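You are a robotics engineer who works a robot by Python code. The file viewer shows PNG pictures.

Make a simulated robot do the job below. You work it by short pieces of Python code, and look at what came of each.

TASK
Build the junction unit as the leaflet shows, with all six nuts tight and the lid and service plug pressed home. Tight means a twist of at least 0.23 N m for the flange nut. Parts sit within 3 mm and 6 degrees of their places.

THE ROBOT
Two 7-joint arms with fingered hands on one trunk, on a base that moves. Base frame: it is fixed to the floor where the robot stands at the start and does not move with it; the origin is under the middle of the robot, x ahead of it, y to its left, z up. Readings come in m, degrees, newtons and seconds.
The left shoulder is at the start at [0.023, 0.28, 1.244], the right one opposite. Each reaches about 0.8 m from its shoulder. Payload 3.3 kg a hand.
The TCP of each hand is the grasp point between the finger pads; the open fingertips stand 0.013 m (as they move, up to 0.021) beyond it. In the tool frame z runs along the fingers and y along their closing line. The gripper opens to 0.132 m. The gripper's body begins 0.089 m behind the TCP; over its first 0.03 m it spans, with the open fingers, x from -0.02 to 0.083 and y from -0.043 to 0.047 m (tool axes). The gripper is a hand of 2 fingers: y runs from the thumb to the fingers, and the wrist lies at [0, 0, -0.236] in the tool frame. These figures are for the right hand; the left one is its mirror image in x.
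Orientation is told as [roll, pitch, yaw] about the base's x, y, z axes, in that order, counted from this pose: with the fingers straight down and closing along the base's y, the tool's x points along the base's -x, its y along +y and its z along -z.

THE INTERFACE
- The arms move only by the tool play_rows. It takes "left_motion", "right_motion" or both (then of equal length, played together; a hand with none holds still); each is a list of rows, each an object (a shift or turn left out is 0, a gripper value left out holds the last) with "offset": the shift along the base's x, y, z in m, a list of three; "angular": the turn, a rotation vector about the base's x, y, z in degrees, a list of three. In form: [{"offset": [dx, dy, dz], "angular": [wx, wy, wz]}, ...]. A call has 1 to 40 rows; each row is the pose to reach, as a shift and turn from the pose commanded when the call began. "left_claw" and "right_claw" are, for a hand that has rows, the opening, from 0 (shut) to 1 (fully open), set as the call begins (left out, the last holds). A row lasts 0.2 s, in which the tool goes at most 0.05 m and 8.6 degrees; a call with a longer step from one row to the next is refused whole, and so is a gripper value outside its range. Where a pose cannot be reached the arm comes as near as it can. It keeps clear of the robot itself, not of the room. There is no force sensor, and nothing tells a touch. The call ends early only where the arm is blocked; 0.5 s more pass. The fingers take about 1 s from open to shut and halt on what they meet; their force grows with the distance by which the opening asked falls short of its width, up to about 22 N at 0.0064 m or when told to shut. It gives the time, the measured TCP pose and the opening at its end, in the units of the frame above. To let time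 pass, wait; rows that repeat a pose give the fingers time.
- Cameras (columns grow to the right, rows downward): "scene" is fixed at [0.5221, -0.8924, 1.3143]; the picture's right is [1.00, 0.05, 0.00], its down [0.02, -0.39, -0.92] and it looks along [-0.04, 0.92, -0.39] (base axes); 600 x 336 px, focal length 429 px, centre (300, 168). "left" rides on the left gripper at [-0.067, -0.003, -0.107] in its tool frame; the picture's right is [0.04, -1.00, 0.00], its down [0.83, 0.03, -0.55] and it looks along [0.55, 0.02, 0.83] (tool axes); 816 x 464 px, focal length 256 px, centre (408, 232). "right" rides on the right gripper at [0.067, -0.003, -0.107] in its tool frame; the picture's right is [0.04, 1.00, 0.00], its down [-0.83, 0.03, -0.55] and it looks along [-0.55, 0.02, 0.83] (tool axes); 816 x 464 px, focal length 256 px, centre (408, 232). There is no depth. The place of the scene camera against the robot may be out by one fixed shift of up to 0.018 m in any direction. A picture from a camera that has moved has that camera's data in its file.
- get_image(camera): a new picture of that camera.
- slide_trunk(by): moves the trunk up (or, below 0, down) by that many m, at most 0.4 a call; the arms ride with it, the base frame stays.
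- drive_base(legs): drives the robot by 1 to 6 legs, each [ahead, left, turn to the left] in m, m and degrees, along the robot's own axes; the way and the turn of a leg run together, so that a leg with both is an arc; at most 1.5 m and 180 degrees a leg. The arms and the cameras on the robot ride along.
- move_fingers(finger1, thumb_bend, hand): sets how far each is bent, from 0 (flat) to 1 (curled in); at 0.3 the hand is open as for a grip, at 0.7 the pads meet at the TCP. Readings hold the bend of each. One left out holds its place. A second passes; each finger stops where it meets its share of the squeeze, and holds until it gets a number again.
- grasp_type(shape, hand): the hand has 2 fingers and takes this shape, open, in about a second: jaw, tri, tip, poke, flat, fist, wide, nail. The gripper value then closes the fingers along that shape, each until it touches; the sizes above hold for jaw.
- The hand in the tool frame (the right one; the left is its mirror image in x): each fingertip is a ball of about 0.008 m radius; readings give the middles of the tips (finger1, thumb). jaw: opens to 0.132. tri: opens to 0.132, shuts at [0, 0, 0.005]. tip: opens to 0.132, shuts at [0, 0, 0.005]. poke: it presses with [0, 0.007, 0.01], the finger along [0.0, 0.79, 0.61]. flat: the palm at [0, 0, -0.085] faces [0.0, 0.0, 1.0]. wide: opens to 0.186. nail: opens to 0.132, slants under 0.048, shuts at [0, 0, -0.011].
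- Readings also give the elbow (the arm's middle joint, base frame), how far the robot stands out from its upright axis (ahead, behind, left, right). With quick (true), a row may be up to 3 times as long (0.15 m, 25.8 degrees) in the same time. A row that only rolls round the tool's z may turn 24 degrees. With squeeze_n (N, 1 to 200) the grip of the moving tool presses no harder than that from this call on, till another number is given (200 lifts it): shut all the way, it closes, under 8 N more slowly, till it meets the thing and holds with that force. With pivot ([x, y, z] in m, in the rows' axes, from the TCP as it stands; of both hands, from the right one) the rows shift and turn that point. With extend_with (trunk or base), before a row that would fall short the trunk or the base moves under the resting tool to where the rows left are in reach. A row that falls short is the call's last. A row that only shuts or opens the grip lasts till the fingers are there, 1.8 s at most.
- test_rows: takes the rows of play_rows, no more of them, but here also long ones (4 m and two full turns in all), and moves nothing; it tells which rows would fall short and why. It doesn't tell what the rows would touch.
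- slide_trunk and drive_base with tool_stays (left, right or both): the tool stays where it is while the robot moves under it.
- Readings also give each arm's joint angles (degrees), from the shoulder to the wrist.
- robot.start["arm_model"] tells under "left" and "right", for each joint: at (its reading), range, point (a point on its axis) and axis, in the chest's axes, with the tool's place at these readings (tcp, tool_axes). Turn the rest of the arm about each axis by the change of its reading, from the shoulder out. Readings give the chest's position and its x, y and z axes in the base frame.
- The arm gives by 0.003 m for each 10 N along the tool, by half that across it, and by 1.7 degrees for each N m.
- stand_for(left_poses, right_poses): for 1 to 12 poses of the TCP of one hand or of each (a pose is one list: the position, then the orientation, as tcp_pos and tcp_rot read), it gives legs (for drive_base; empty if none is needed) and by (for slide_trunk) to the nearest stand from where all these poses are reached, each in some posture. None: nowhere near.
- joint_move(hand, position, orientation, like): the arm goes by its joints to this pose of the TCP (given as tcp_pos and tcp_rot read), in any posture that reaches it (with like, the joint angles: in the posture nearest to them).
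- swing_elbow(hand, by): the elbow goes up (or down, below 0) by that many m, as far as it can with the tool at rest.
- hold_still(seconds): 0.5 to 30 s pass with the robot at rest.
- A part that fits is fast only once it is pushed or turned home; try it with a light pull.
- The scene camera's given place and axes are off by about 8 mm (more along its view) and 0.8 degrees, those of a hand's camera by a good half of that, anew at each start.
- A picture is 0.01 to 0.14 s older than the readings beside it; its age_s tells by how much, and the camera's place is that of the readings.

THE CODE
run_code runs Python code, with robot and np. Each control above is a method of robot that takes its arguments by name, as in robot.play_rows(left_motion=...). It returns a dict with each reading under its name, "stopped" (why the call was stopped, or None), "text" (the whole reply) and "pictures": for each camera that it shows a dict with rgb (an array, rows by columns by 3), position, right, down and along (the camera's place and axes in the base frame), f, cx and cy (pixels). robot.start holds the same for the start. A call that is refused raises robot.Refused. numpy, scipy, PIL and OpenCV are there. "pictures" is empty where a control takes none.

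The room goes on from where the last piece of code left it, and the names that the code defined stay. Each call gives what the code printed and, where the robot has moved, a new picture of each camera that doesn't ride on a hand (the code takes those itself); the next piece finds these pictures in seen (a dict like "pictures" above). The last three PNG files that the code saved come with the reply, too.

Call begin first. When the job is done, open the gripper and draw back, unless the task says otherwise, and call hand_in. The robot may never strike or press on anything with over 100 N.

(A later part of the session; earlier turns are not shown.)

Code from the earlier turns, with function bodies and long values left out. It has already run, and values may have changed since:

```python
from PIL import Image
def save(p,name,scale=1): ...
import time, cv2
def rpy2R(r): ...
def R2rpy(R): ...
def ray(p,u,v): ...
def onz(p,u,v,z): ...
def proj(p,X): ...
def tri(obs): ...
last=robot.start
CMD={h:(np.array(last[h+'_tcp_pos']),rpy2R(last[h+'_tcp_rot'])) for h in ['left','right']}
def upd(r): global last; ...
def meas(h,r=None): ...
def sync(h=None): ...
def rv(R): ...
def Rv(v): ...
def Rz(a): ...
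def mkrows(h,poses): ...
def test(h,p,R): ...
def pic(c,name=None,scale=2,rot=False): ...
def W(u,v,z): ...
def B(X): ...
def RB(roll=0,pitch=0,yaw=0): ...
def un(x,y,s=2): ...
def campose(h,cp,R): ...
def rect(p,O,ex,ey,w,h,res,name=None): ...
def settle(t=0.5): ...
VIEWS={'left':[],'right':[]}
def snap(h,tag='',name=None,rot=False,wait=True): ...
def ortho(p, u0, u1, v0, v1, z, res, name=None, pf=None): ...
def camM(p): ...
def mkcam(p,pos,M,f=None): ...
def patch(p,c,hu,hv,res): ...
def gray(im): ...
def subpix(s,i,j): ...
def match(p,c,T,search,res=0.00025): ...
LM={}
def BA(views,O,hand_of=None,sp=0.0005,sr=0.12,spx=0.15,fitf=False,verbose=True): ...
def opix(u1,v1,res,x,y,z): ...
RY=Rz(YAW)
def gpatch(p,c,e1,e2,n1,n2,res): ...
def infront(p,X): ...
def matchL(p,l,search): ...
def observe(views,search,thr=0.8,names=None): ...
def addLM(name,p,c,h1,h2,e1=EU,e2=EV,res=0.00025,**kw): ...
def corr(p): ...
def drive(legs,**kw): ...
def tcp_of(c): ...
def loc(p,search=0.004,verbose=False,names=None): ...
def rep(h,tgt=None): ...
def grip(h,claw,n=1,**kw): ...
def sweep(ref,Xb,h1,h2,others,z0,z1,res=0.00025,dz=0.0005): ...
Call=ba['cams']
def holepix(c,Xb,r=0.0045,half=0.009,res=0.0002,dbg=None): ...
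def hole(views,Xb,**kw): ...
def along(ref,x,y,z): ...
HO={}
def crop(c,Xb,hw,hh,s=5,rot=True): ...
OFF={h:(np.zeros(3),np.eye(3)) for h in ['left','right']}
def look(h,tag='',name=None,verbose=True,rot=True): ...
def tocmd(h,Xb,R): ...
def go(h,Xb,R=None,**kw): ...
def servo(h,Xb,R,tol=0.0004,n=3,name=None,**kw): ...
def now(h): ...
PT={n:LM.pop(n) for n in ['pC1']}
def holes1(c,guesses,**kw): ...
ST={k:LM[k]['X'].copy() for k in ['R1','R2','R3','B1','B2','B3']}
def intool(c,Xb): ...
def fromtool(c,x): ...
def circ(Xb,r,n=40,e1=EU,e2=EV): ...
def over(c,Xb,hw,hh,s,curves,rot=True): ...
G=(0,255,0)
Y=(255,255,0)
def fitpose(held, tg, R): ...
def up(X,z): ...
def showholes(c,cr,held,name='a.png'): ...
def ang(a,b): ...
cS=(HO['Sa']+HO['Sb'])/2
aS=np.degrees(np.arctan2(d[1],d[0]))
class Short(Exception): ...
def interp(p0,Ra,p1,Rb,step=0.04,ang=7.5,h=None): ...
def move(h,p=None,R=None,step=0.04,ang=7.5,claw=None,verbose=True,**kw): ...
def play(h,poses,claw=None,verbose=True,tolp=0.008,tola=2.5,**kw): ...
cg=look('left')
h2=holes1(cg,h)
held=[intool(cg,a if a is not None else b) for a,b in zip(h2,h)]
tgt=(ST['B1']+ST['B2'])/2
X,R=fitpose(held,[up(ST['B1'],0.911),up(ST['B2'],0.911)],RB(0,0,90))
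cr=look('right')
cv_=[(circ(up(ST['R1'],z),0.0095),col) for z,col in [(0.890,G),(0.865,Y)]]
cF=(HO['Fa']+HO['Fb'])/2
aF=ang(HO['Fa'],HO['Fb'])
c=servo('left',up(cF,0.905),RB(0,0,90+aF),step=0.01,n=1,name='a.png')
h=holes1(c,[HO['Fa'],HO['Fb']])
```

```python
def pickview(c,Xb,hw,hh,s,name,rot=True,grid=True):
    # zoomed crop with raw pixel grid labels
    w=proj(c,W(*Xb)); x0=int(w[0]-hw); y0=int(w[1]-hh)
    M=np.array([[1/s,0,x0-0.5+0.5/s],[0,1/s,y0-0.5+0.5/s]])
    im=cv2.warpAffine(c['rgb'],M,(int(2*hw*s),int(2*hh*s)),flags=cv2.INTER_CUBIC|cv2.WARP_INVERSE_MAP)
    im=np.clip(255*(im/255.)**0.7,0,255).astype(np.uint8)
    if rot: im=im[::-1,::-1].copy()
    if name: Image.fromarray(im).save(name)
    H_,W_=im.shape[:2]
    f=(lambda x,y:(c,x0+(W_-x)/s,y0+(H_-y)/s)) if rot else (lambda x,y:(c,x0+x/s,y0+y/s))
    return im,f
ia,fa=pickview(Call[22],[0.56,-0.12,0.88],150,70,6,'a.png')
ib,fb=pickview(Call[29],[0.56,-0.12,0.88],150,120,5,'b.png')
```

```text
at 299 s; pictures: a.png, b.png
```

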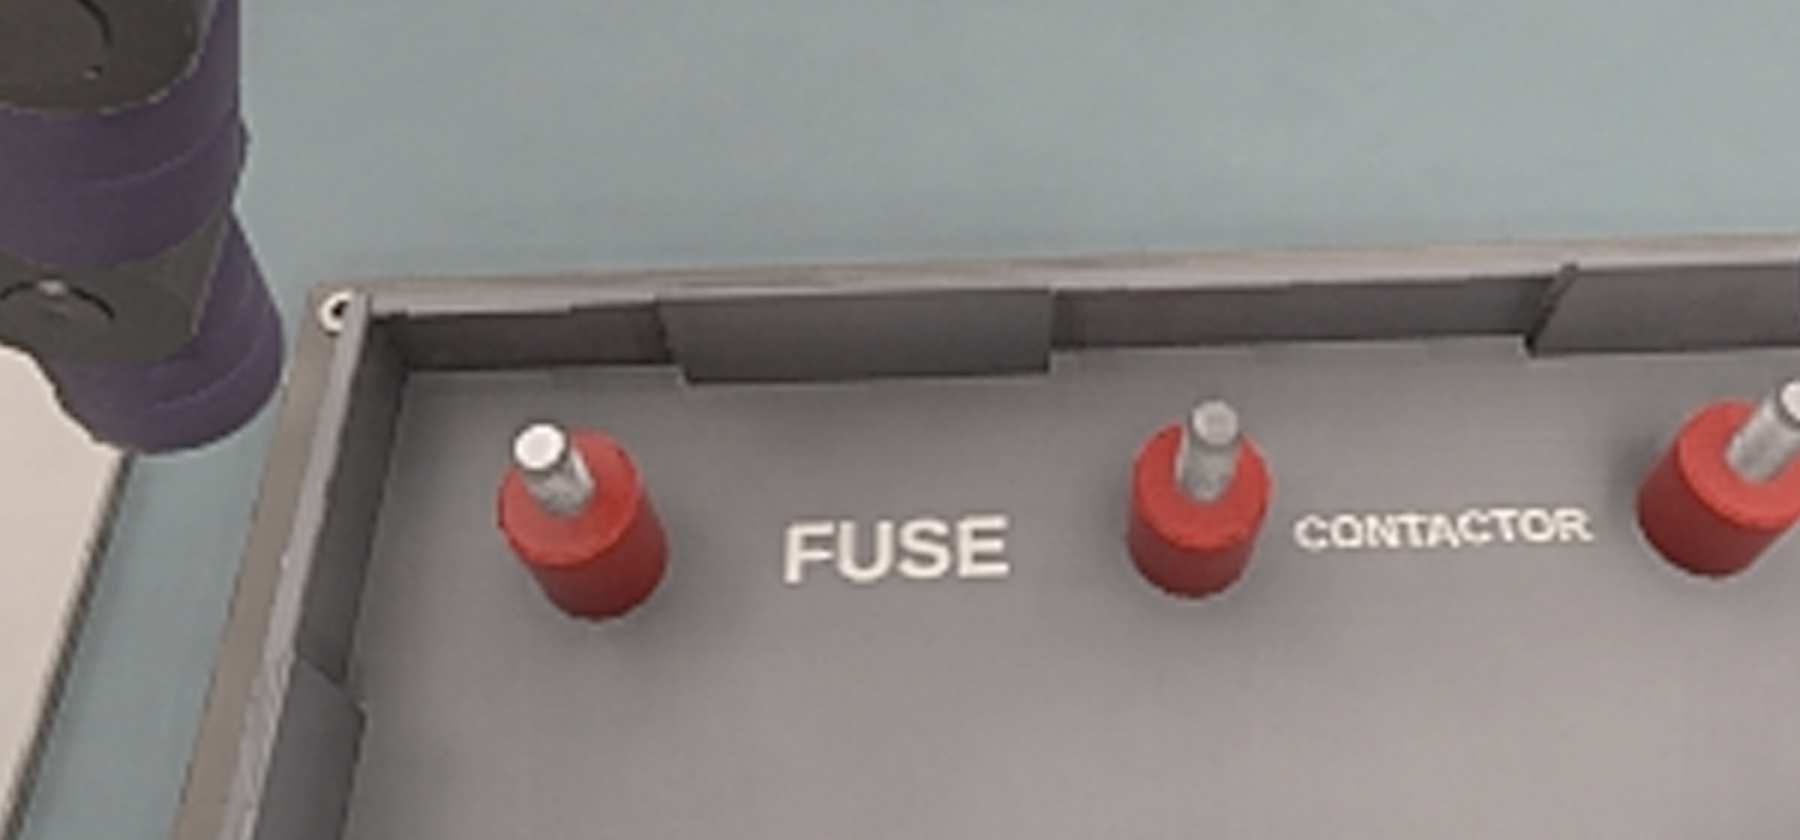

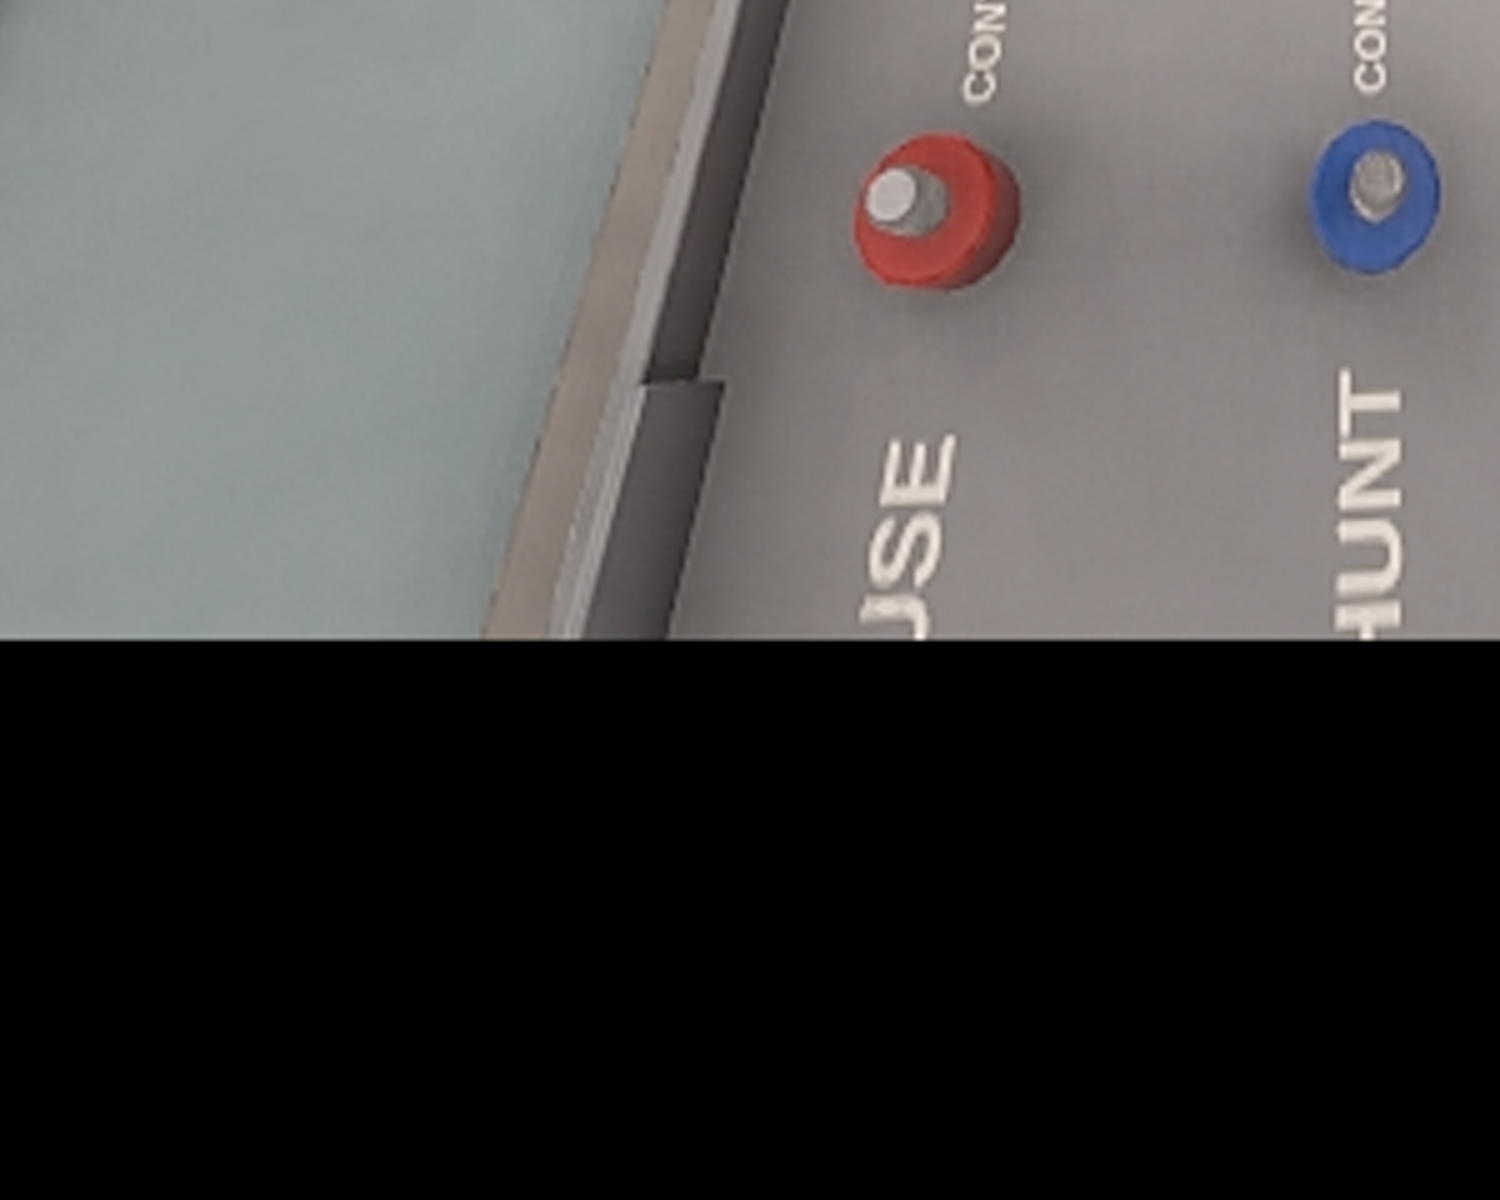

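```python
def onv(o,v):
    p,d=ray(*o); p=B(p); d=B(d); return p+d*(v-p[1])/d[1]
def onu(o,u):
    p,d=ray(*o); p=B(p); d=B(d); return p+d*(u-p[0])/d[0]
def oz(o,z): return B(onz(*o,z))
a=oz(fa(405,374),0.865); print(a,onv(fa(368,316),a[1]),onu(fa(368,316),a[0]))
a=oz(fa(686,383),0.865); print(a,onv(fa(655,297),a[1]))
a=oz(fa(1535,357),0.865); print(a,onv(fa(1577,268),a[1]))
print(tri([fa(1053,290),fb(648,385)])[0]@RY, tri([fa(1050,372),fb(723,381)])[0]@RY)
```

```text
[ 0.5788 -0.0371  0.865 ] [ 0.5793 -0.0371  0.8829] [ 0.5788 -0.0375  0.8837]
[ 0.5753 -0.0838  0.865 ] [ 0.5756 -0.0838  0.8916]
[ 0.5746 -0.2254  0.865 ] [ 0.5765 -0.2254  0.8897]
[ 0.5756 -0.1441  0.8899] [ 0.5751 -0.144   0.8648]
at 299 s; pictures: none, as the robot has not moved
```

```python
PT['pF']=LM.pop('pF')
c=servo('left',up(cF,0.895),RB(0,0,90+aF),step=0.006,n=1)
go('left',up(cF,0.880),RB(0,0,90+aF),step=0.006)
c=look('left')
r=grip('left',0,squeeze_n=16); print(last['left_opening'],last['left_fingertips'])
cg=look('left'); h2=holes1(cg,h); print(h2)
held=[intool(cg,a if a is not None else b) for a,b in zip(h2,h)]; print(held)
go('left',up(cF,0.96),step=0.008)
tgt=(ST['R1']+ST['R2'])/2
go('left',up(tgt,0.96),RB(0,0,90),step=0.02)
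go('right',[0.53,-0.33,1.0],RB(0,0,90),step=0.025)
c=look('left')
X,R=fitpose(held,[up(ST['R1'],0.911),up(ST['R2'],0.911)],RB(0,0,90)); print(X,R2rpy(RY.T@R))
c=servo('left',X,R,step=0.008,tol=0.0006); cr=look('right'); showholes(c,cr,held)
```

```text
look left n 1 B [0.3984 0.2414 0.8952] rpy [ 0.1   0.05 89.98] off [ 0.1 -0.   0.6] [-0.01  0.25  0.23] open 0.0418 J [121.4, 77.8, -136.4, 99.4, -72.7, 3.4, -70.1]
 look left n 0 B [0.3993 0.2419 0.8802] rpy [-0.37 -0.01 90.  ] off [1.8 0.6 0.8] [ 0.   -0.12  0.21] open 0.0418 J [120.1, 77.9, -137.0, 99.3, -70.4, 2.5, -70.3]
0.0209 [[-0.0001, 0.0177, 0.005], [0.0005, -0.0171, 0.0045]]
 look left n 0 B [0.3985 0.2405 0.8793] rpy [-0.36 -0.08 89.94] off [ 0.9 -0.7 -0.1] [ 0.08 -0.11  0.14] open 0.0204 J [120.1, 78.0, -137.0, 99.5, -70.4, 2.4, -70.2]
[array([0.3983, 0.2848, 0.8691]), array([0.398 , 0.1953, 0.8696])]
[array([-0.0443,  0.0003,  0.0102]), array([0.0452, 0.0004, 0.0096])]
 look left n 8 B [ 0.5439 -0.1189  0.9597] rpy [-0.04  0.21 90.04] off [ 0.4 -0.6 -0.4] [-0.14 -0.14  0.19] open 0.0204 J [110.7, 12.8, -118.4, 83.3, -68.2, 21.6, -19.7]
[ 0.5448 -0.1185  0.9209] [ 0.      0.     90.0934]
 look left n 7 B [ 0.5439 -0.1183  0.9209] rpy [-0.04  0.19 90.05] off [-0.5 -0.4 -0.4] [-0.32 -0.18  0.14] open 0.0204 J [105.8, 12.5, -119.8, 82.1, -65.3, 17.7, -19.9]
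 look left n 7 B [ 0.5458 -0.1185  0.9212] rpy [ 0.3  -0.41 90.03] off [ 0.5 -0.4 -0.1] [0.09 0.12 0.08] open 0.0204 J [105.8, 11.4, -120.2, 80.5, -65.8, 18.6, -20.5]
 look left n 7 B [ 0.5453 -0.1181  0.9207] rpy [-0.08 -0.18 90.03] off [ 1.   0.1 -0.3] [0.27 0.04 0.02] open 0.0204 J [107.1, 11.6, -121.7, 82.2, -63.9, 18.9, -19.1]
 look right n 14 B [ 0.532  -0.3306  0.9995] rpy [-0.06 -0.07 89.78] off [ 3.6  0.4 -1.3] [-0.05 -0.15 -0.07] open 0.1319 J [116.4, -12.1, -120.4, 65.7, -66.6, 36.7, -11.2]
pred [array([ 0.5451, -0.0738,  0.9106]), array([ 0.5449, -0.1633,  0.911 ])]
at 318 s; pictures: scene, a.png
```

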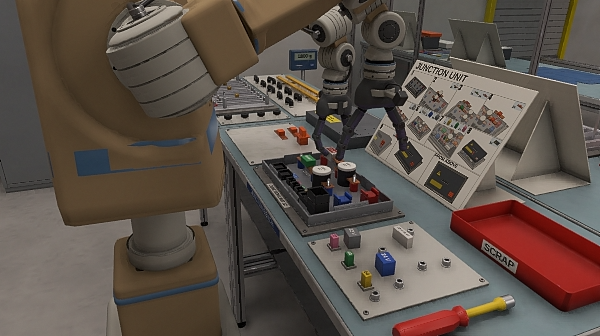

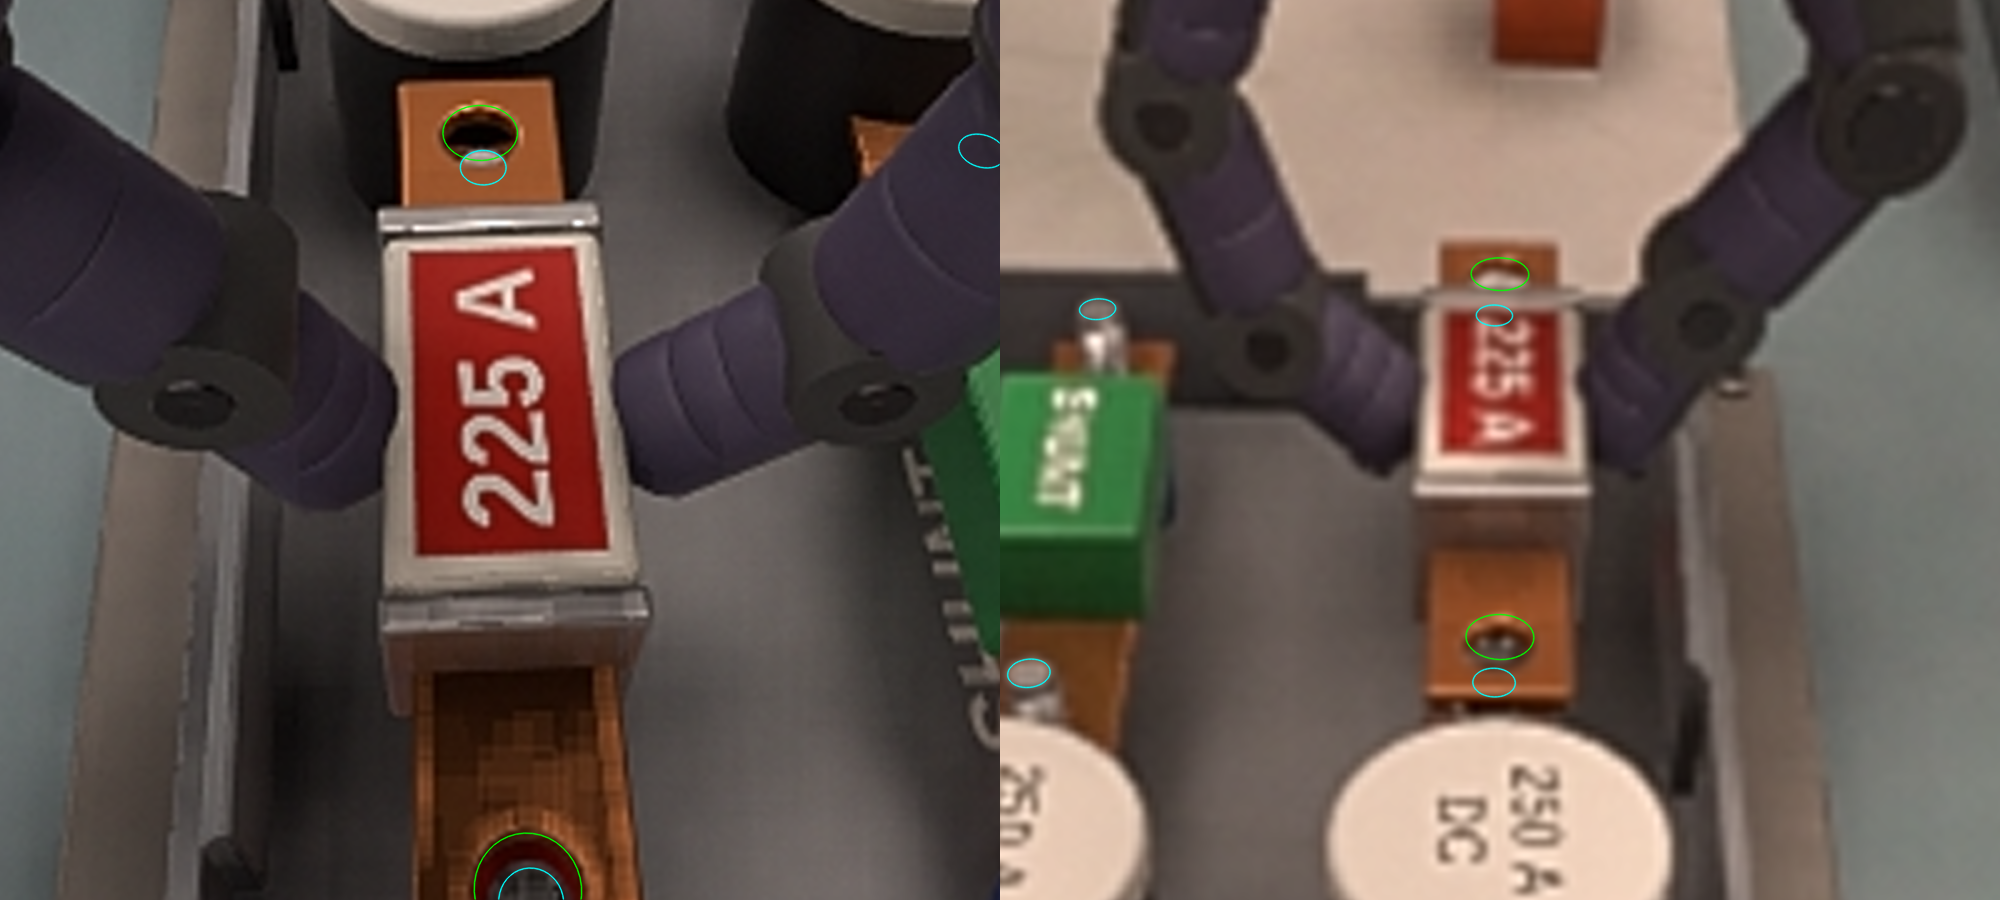

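```python
go('left',up(X,0.910),R,step=0.003); c=look('left')
go('left',up(X,0.9014),R,step=0.003); c=look('left'); cr=look('right'); showholes(c,cr,held,'b.png')
z=fromtool(c,np.mean(held,0))[2]; print(z)
if z<0.8925:
    grip('left',0.225); settle()
    go('left',up(X,0.97),R,step=0.01); c=look('left',name='a.png')
    LM.pop('FUSE',None)
    go('left',[0.548,0.17,0.96],RB(0,0,90),step=0.03,claw=0.28)
    c=look('left'); ortho(c,0.49,0.61,0.10,0.30,0.860,0.000125,'c.png')
```

```text
look left n 6 B [ 0.5454 -0.1185  0.9102] rpy [ 0.13  0.34 90.51] off [ 1.6  0.1 -0.1] [-0.07  0.16  0.44] open 0.0204 J [105.6, 11.8, -121.9, 81.4, -63.0, 18.3, -19.2]
 look left n 4 B [ 0.5451 -0.1186  0.9017] rpy [ 0.   -0.1  90.01] off [1.9 0.1 0.2] [0.03 0.17 0.35] open 0.0207 J [104.5, 11.2, -122.4, 80.9, -62.5, 17.4, -19.6]
 look right n 15 B [ 0.5319 -0.3307  0.9995] rpy [-0.06 -0.07 89.78] off [ 3.5  0.3 -1.3] [-0.05 -0.16 -0.07] open 0.1319 J [116.4, -12.1, -120.4, 65.7, -66.6, 36.8, -11.2]
pred [array([ 0.5449, -0.0743,  0.8915]), array([ 0.5447, -0.1638,  0.892 ])]
0.891760059491857
 look left n 11 B [ 0.5442 -0.1185  0.9692] rpy [-0.02 -0.07 90.  ] off [ 1.2  0.2 -0.6] [0.09 0.15 0.25] open 0.0304 J [112.7, 12.4, -118.9, 83.4, -68.5, 23.5, -19.7]
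 look left n 4 B [0.5476 0.1709 0.9583] rpy [-0.02 -0.03 89.98] off [ 0.8  1.1 -2.3] [0.13 0.12 0.23] open 0.0375 J [116.5, 43.0, -135.6, 71.7, -69.1, 25.7, -63.7]
at 329 s; pictures: scene, b.png, a.png, c.png
```

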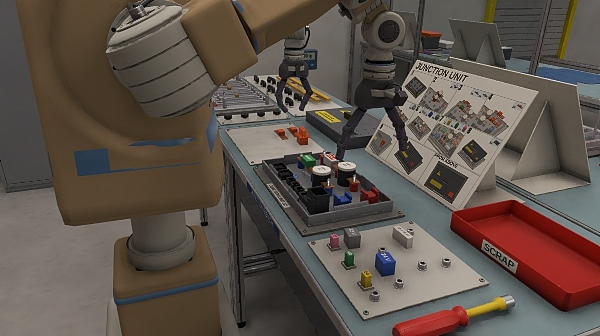

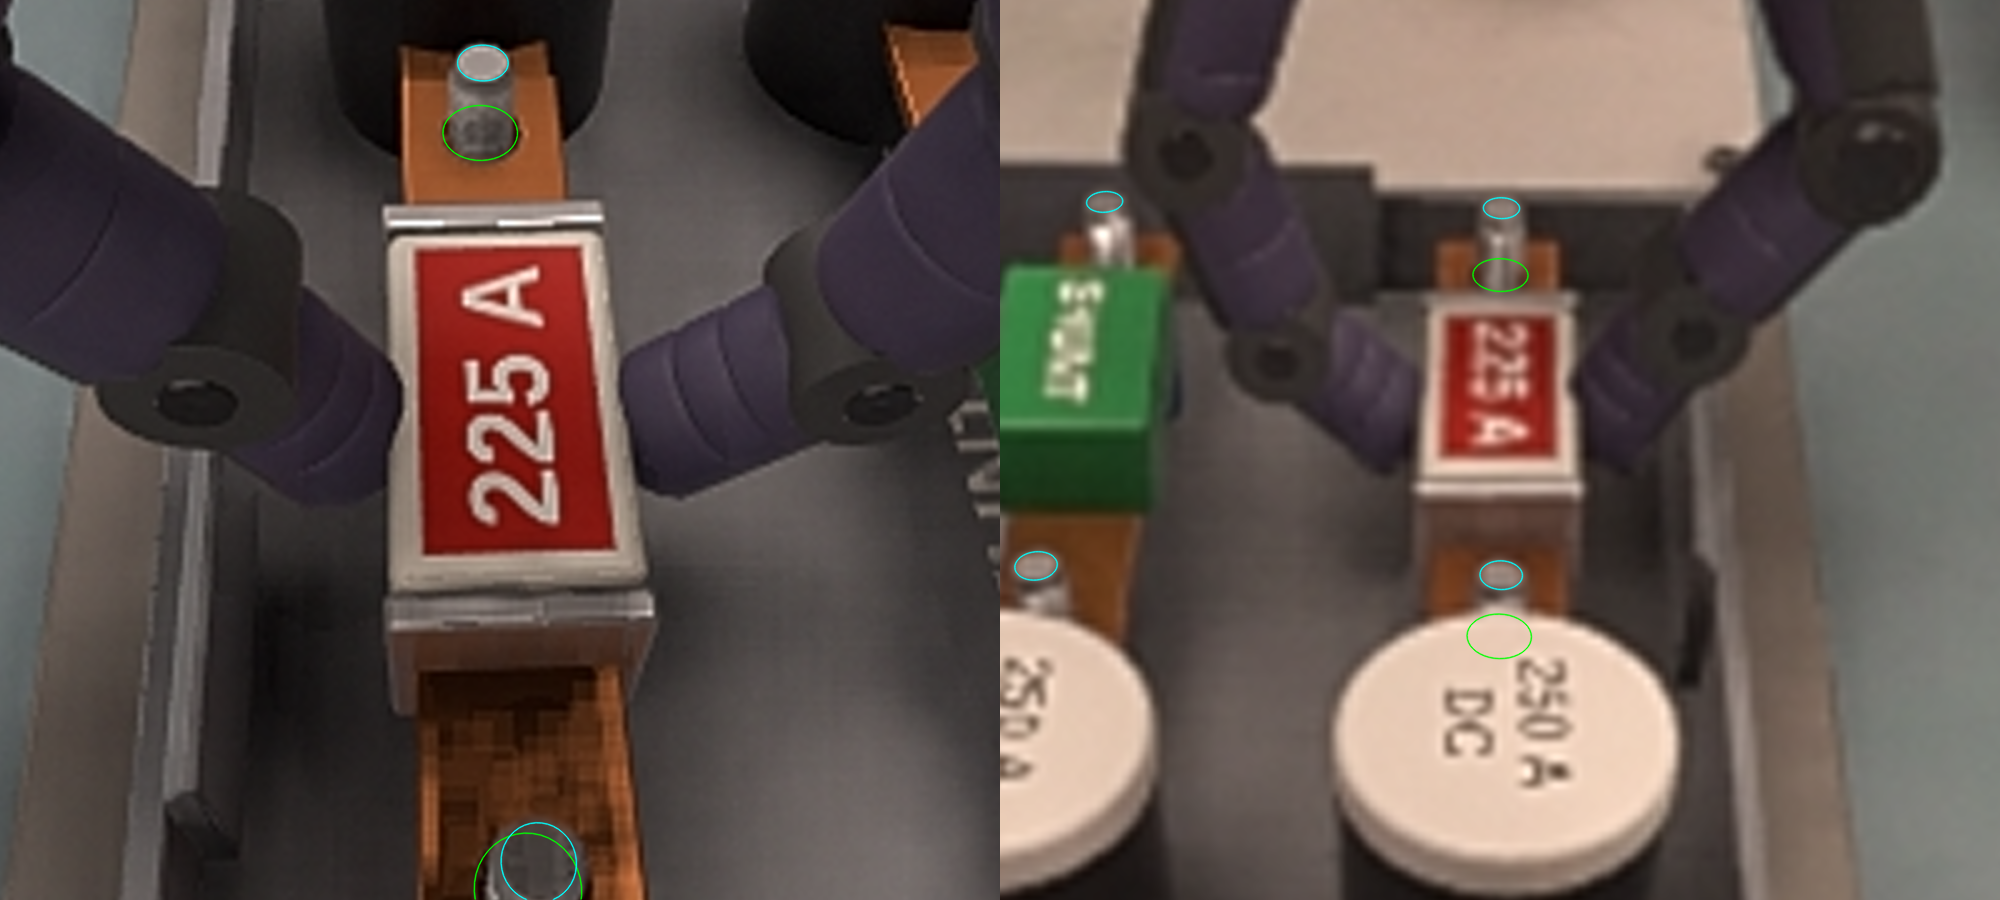

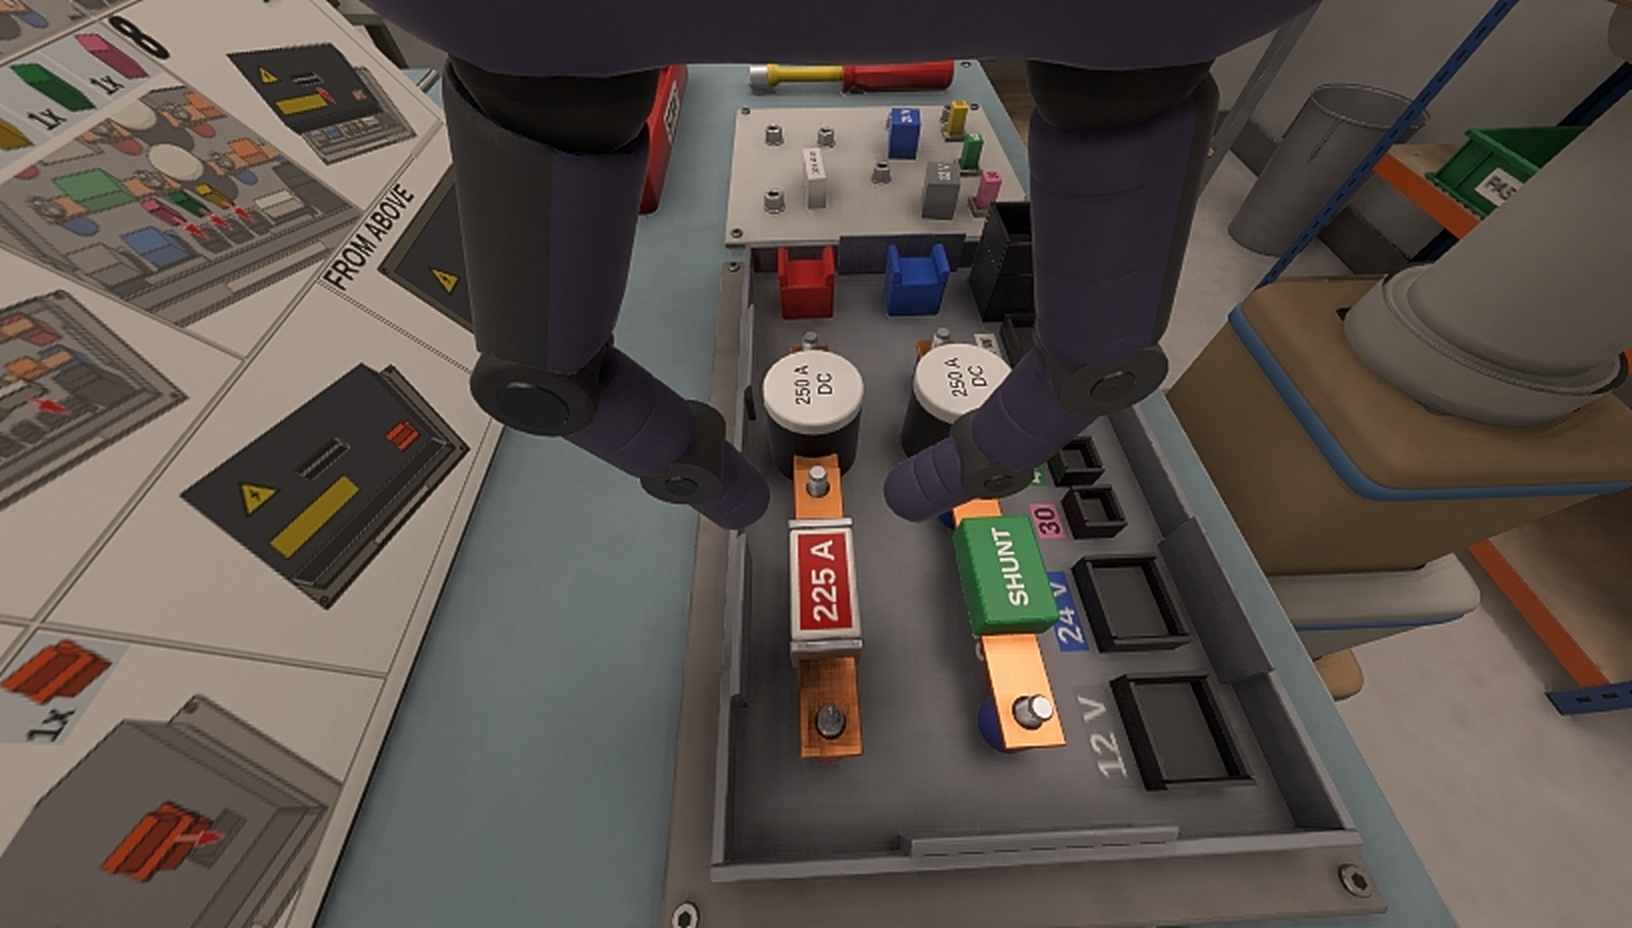

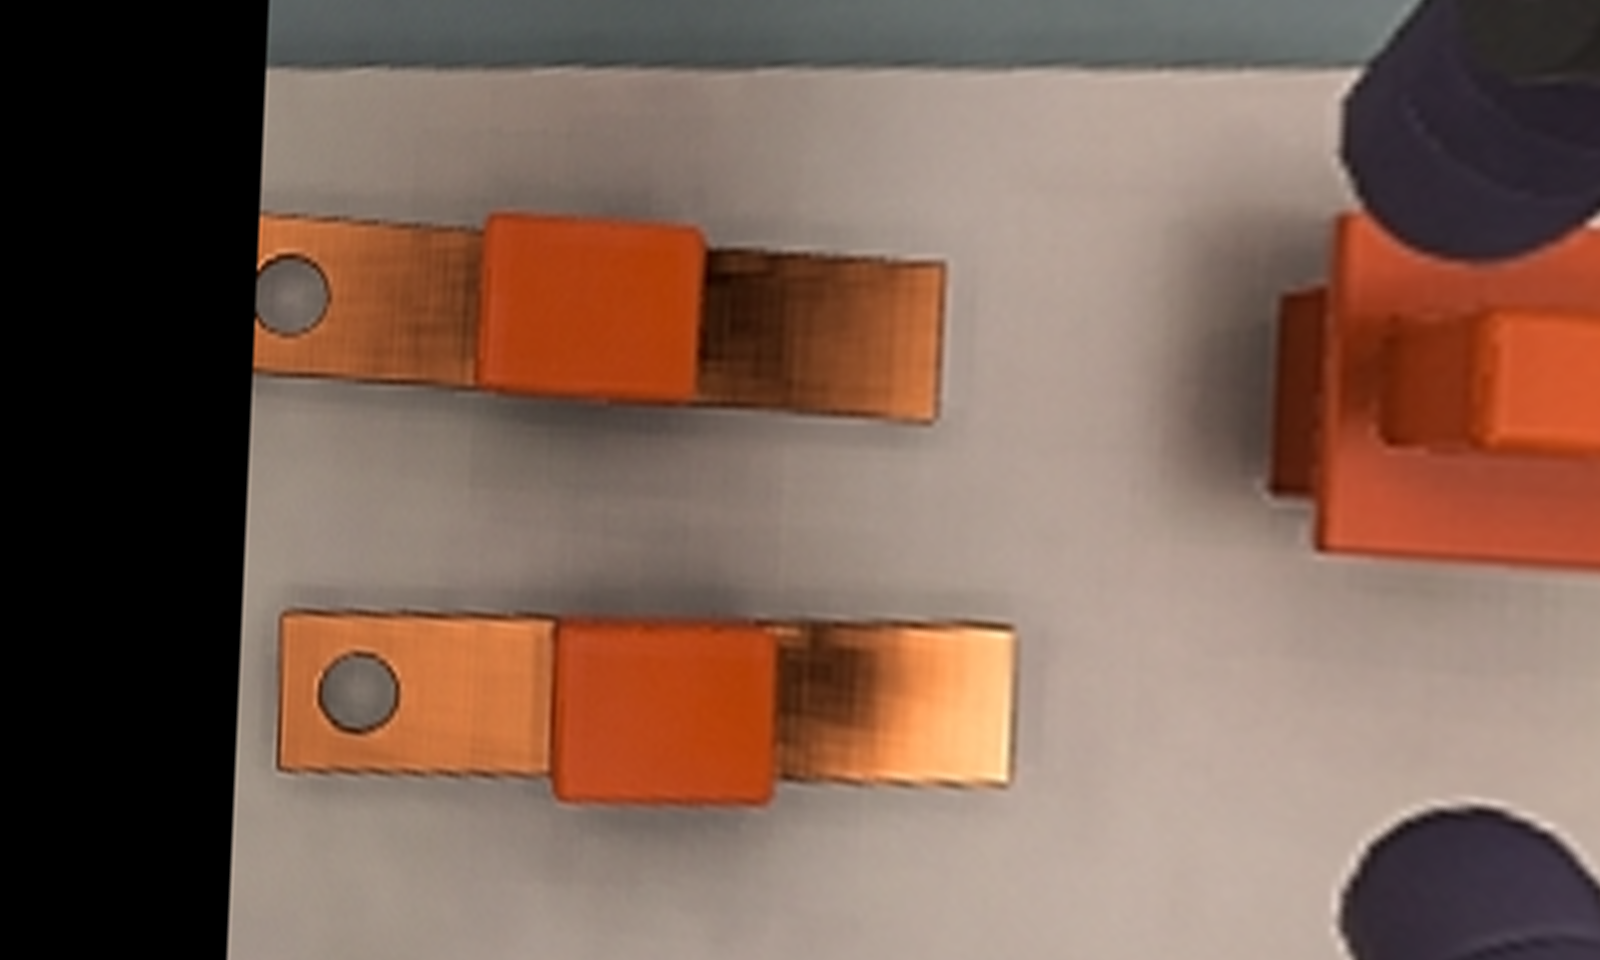

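```python
def box(c,a,du,dv,z0,z1,col=G):
    P=np.array([[du,dv],[du,-dv],[-du,-dv],[-du,dv],[du,dv]])/2@Rz(a)[:2,:2].T+np.array(c[:2])
    out=[(np.c_[P,np.full(5,z)],col) for z in (z0,z1)]
    out+=[(np.array([[*p,z0],[*p,z1]]),col) for p in P[:4]]
    return out
BAR={'A':(np.array([0.5235,0.2551,0.8585]),np.array([0.5218,0.1734,0.8585])),'B':(np.array([0.5731,0.2637,0.8585]),np.array([0.5673,0.1824,0.8585]))}
cv_=[]
for k,(a,b) in BAR.items():
    d=(b-a)/np.linalg.norm(b-a); an=ang(a,b); print(an)
    cv_+=box(a+d*0.037,an,0.020,0.026,0.860,0.876)
vs=[loc(q) for q in VIEWS['left'] if abs(B(q['tcp'][0])[2]-0.905)<0.003 and B(q['tcp'][0])[1]>0]
print(len(vs))
Image.fromarray(np.hstack([over(q,[0.545,0.22,0.865],100,80,5,cv_) for q in [vs[0],vs[-1]]])).save('a.png')
cv_=[]
for u in (0.4784,0.5444):
    cv_+=box([u,-0.319],0,0.024,0.024,0.865,0.890)+box([u,-0.319],0,0.034,0.024,0.865,0.898,Y)
Image.fromarray(np.vstack([np.hstack([over(q,[0.511,-0.319,0.885],100,60,5,cv_) for q in [Call[2],Call[35]]]),np.hstack([over(q,[0.511,-0.319,0.885],100,60,5,cv_) for q in [Call[21],Call[29]]])])).save('b.png')
```

```text
-1.1920290263702602
-4.080608407652593
2
at 329 s; pictures: a.png, b.png
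```

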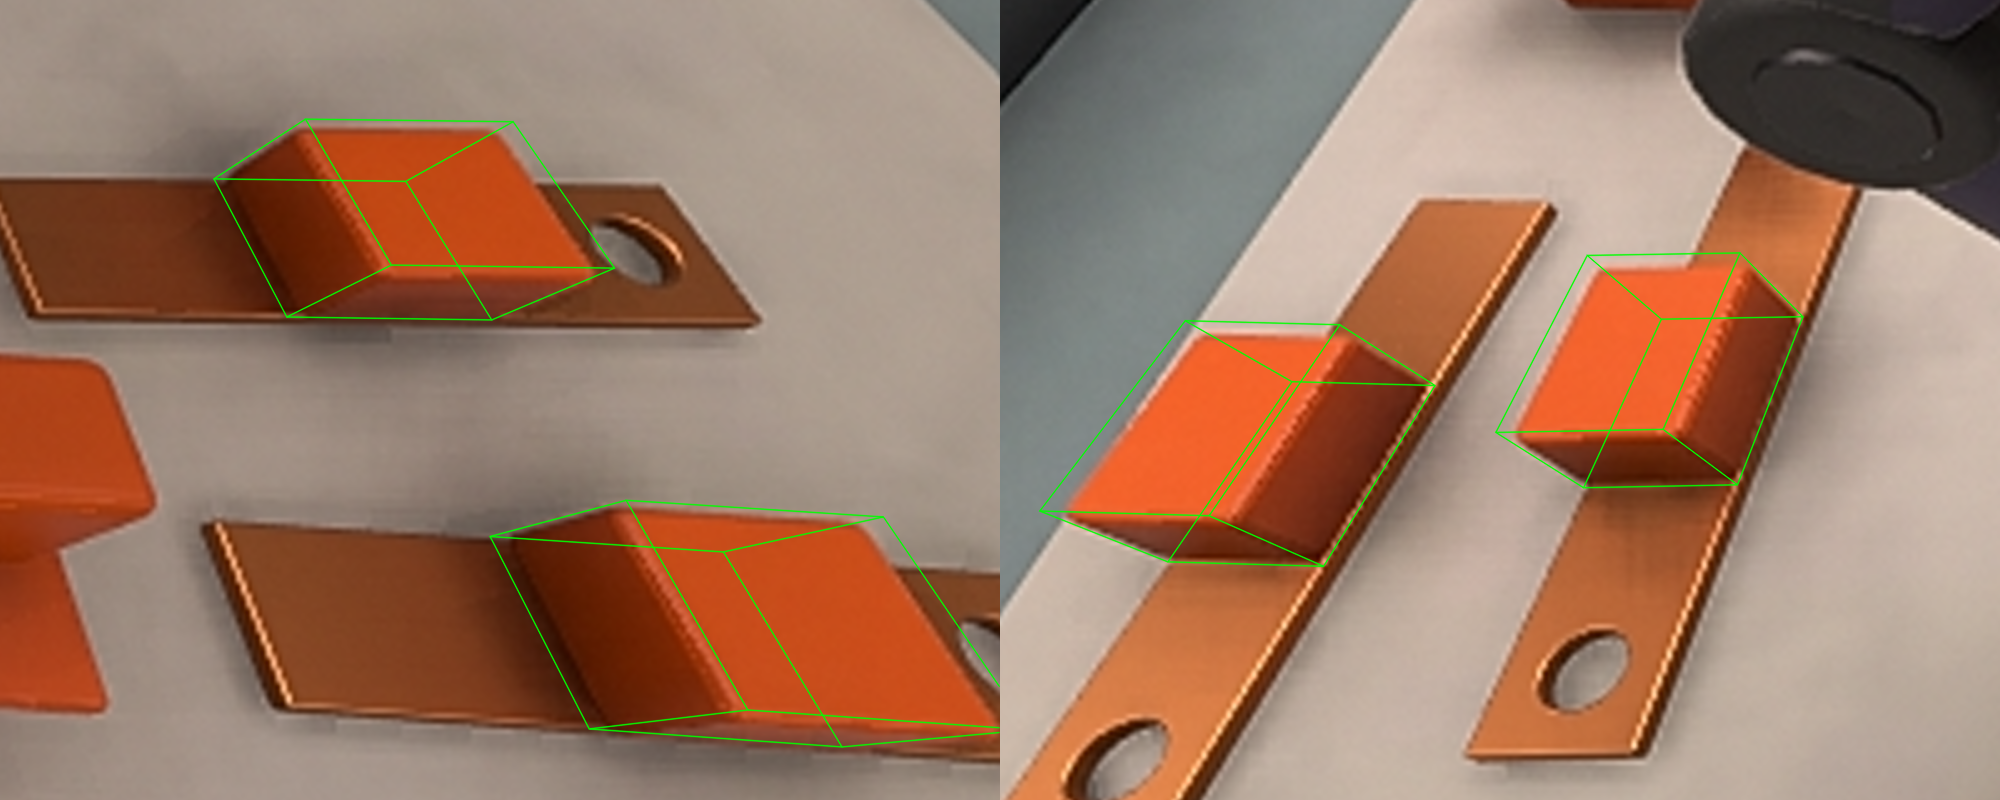

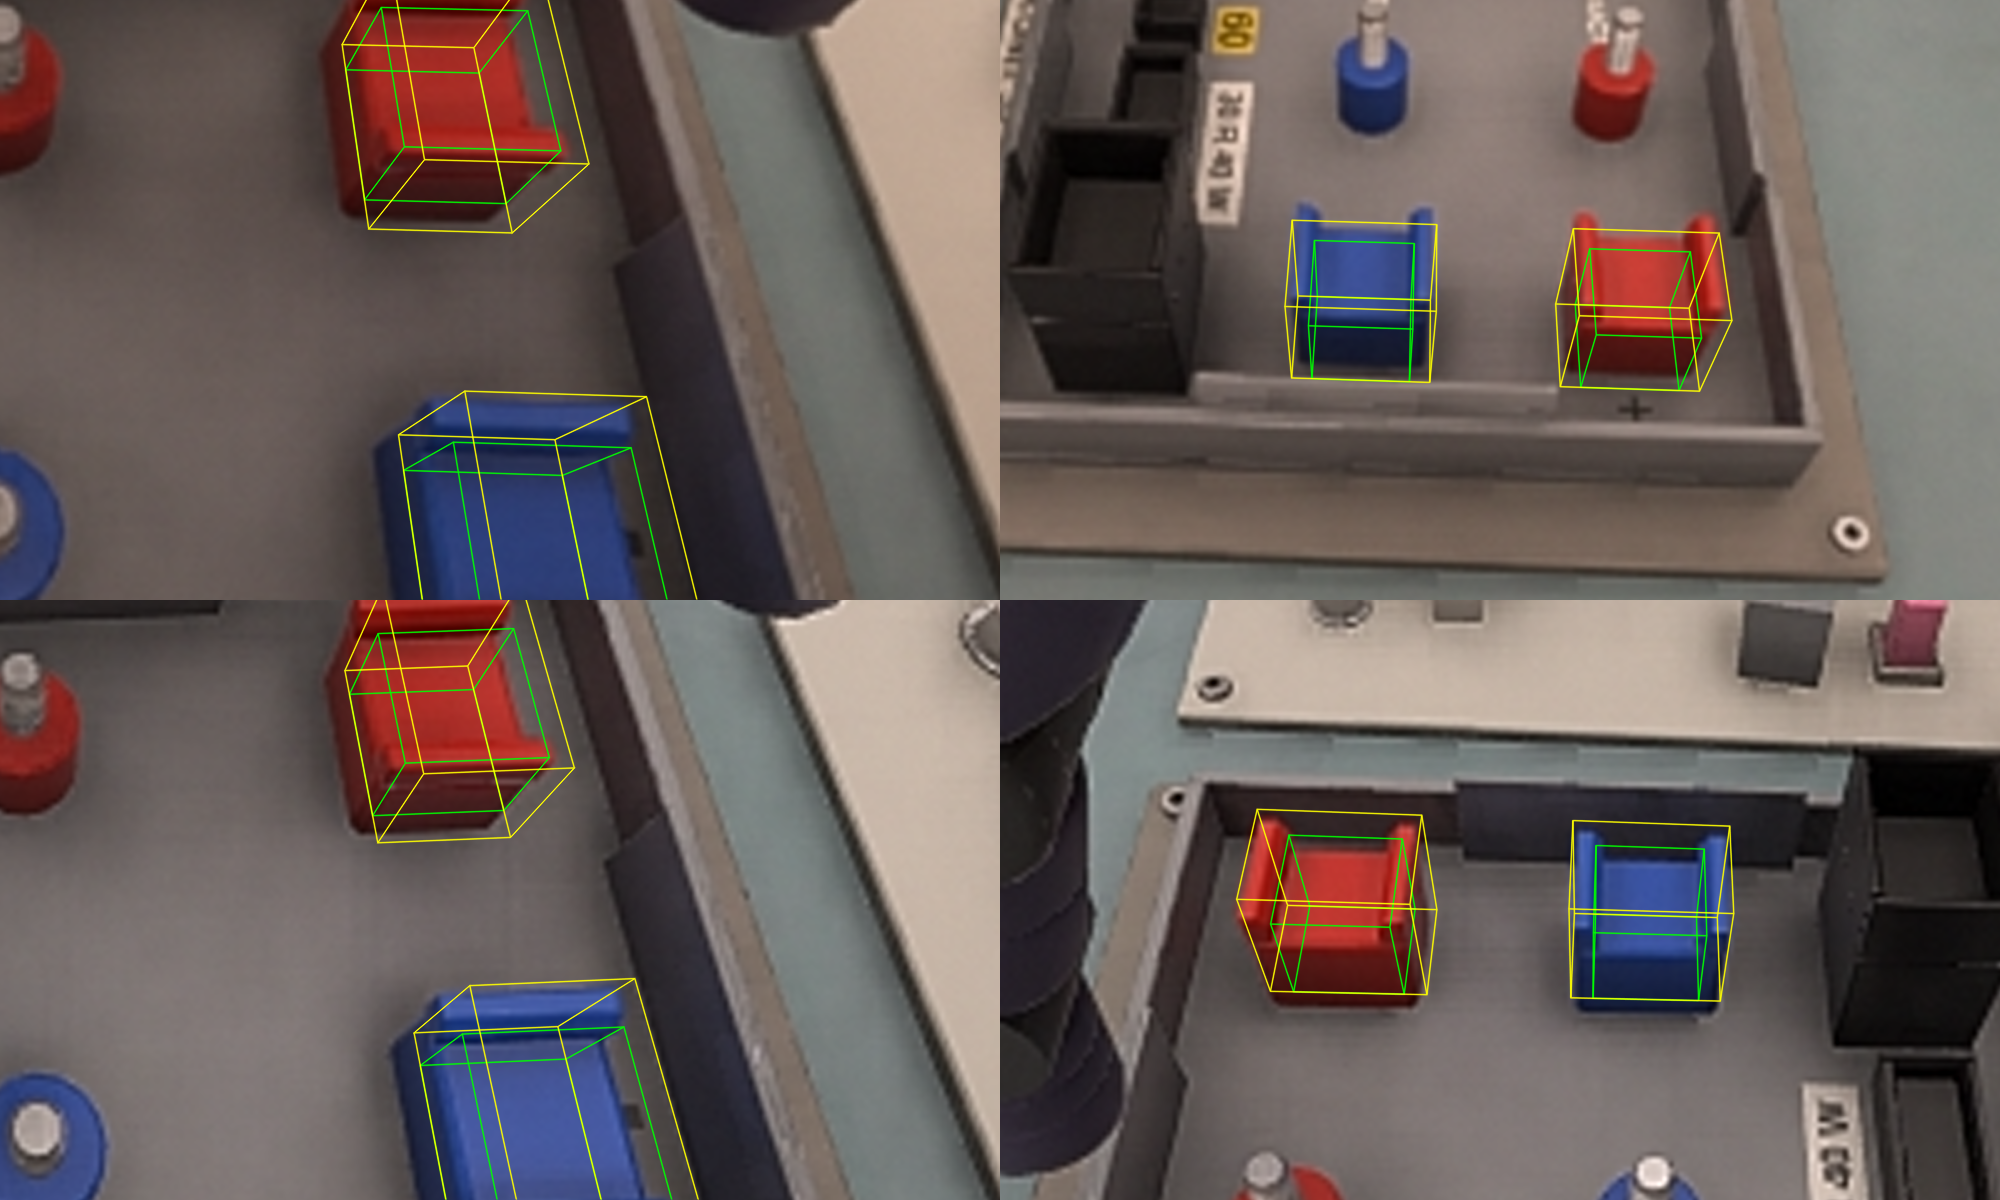

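```python
go('right',[0.52,-0.46,1.0],RB(0,0,90),step=0.03)
test('left',W(0.5444,-0.281,0.92),RB(0,0,90))
a,b=BAR['A']; d=(b-a)/np.linalg.norm(b-a); cB=a+d*0.0365; aB=ang(a,b)
go('left',up(cB,0.96),RB(0,0,90+aB),step=0.02,claw=0.205)
c=look('left')
c=servo('left',up(cB,0.895),RB(0,0,90+aB),step=0.01,n=2,tol=0.0007,name='a.png')
print(holes1(c,[a]))
```

```text
left hand would fall short: row 1 (row 1: the arm would meet the robot's body; short by 0.017 m and 0.0 degrees; no clear posture reaches the last pose from here; it does with the base 0.1 m ahead and 0.0 to the left; it does with the tool turned by [6.0, -14.0, 0.0] degrees about the base axes; with extend_with the robot looks for a place from which the rows are in reach)
left fingertips at the last pose, as now bent (base frame): [[0.588, -0.036, 0.915], [0.637, -0.013, 0.916]]
 look left n 3 B [0.5215 0.2169 0.9604] rpy [ 0.03  0.24 88.98] off [-0.5 -0.6 -1.9] [-0.11  0.16  0.4 ] open 0.0267 J [119.9, 49.7, -139.0, 72.1, -70.2, 25.2, -71.8]
 look left n 2 B [0.5231 0.2189 0.8971] rpy [ 0.02  0.1  88.97] off [-0.1 -0.3  0.2] [-0.21  0.18  0.57] open 0.0265 J [106.6, 51.1, -130.8, 68.2, -66.4, 19.4, -73.1]
 look left n 2 B [0.5231 0.219  0.8951] rpy [-0.08 -0.27 88.43] off [0.2 0.1 0.3] [0.05 0.1  0.19] open 0.0265 J [106.4, 51.2, -130.8, 68.8, -66.0, 18.6, -73.0]
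[array([0.5234, 0.2553, 0.8585])]
at 335 s; pictures: scene, a.png
```

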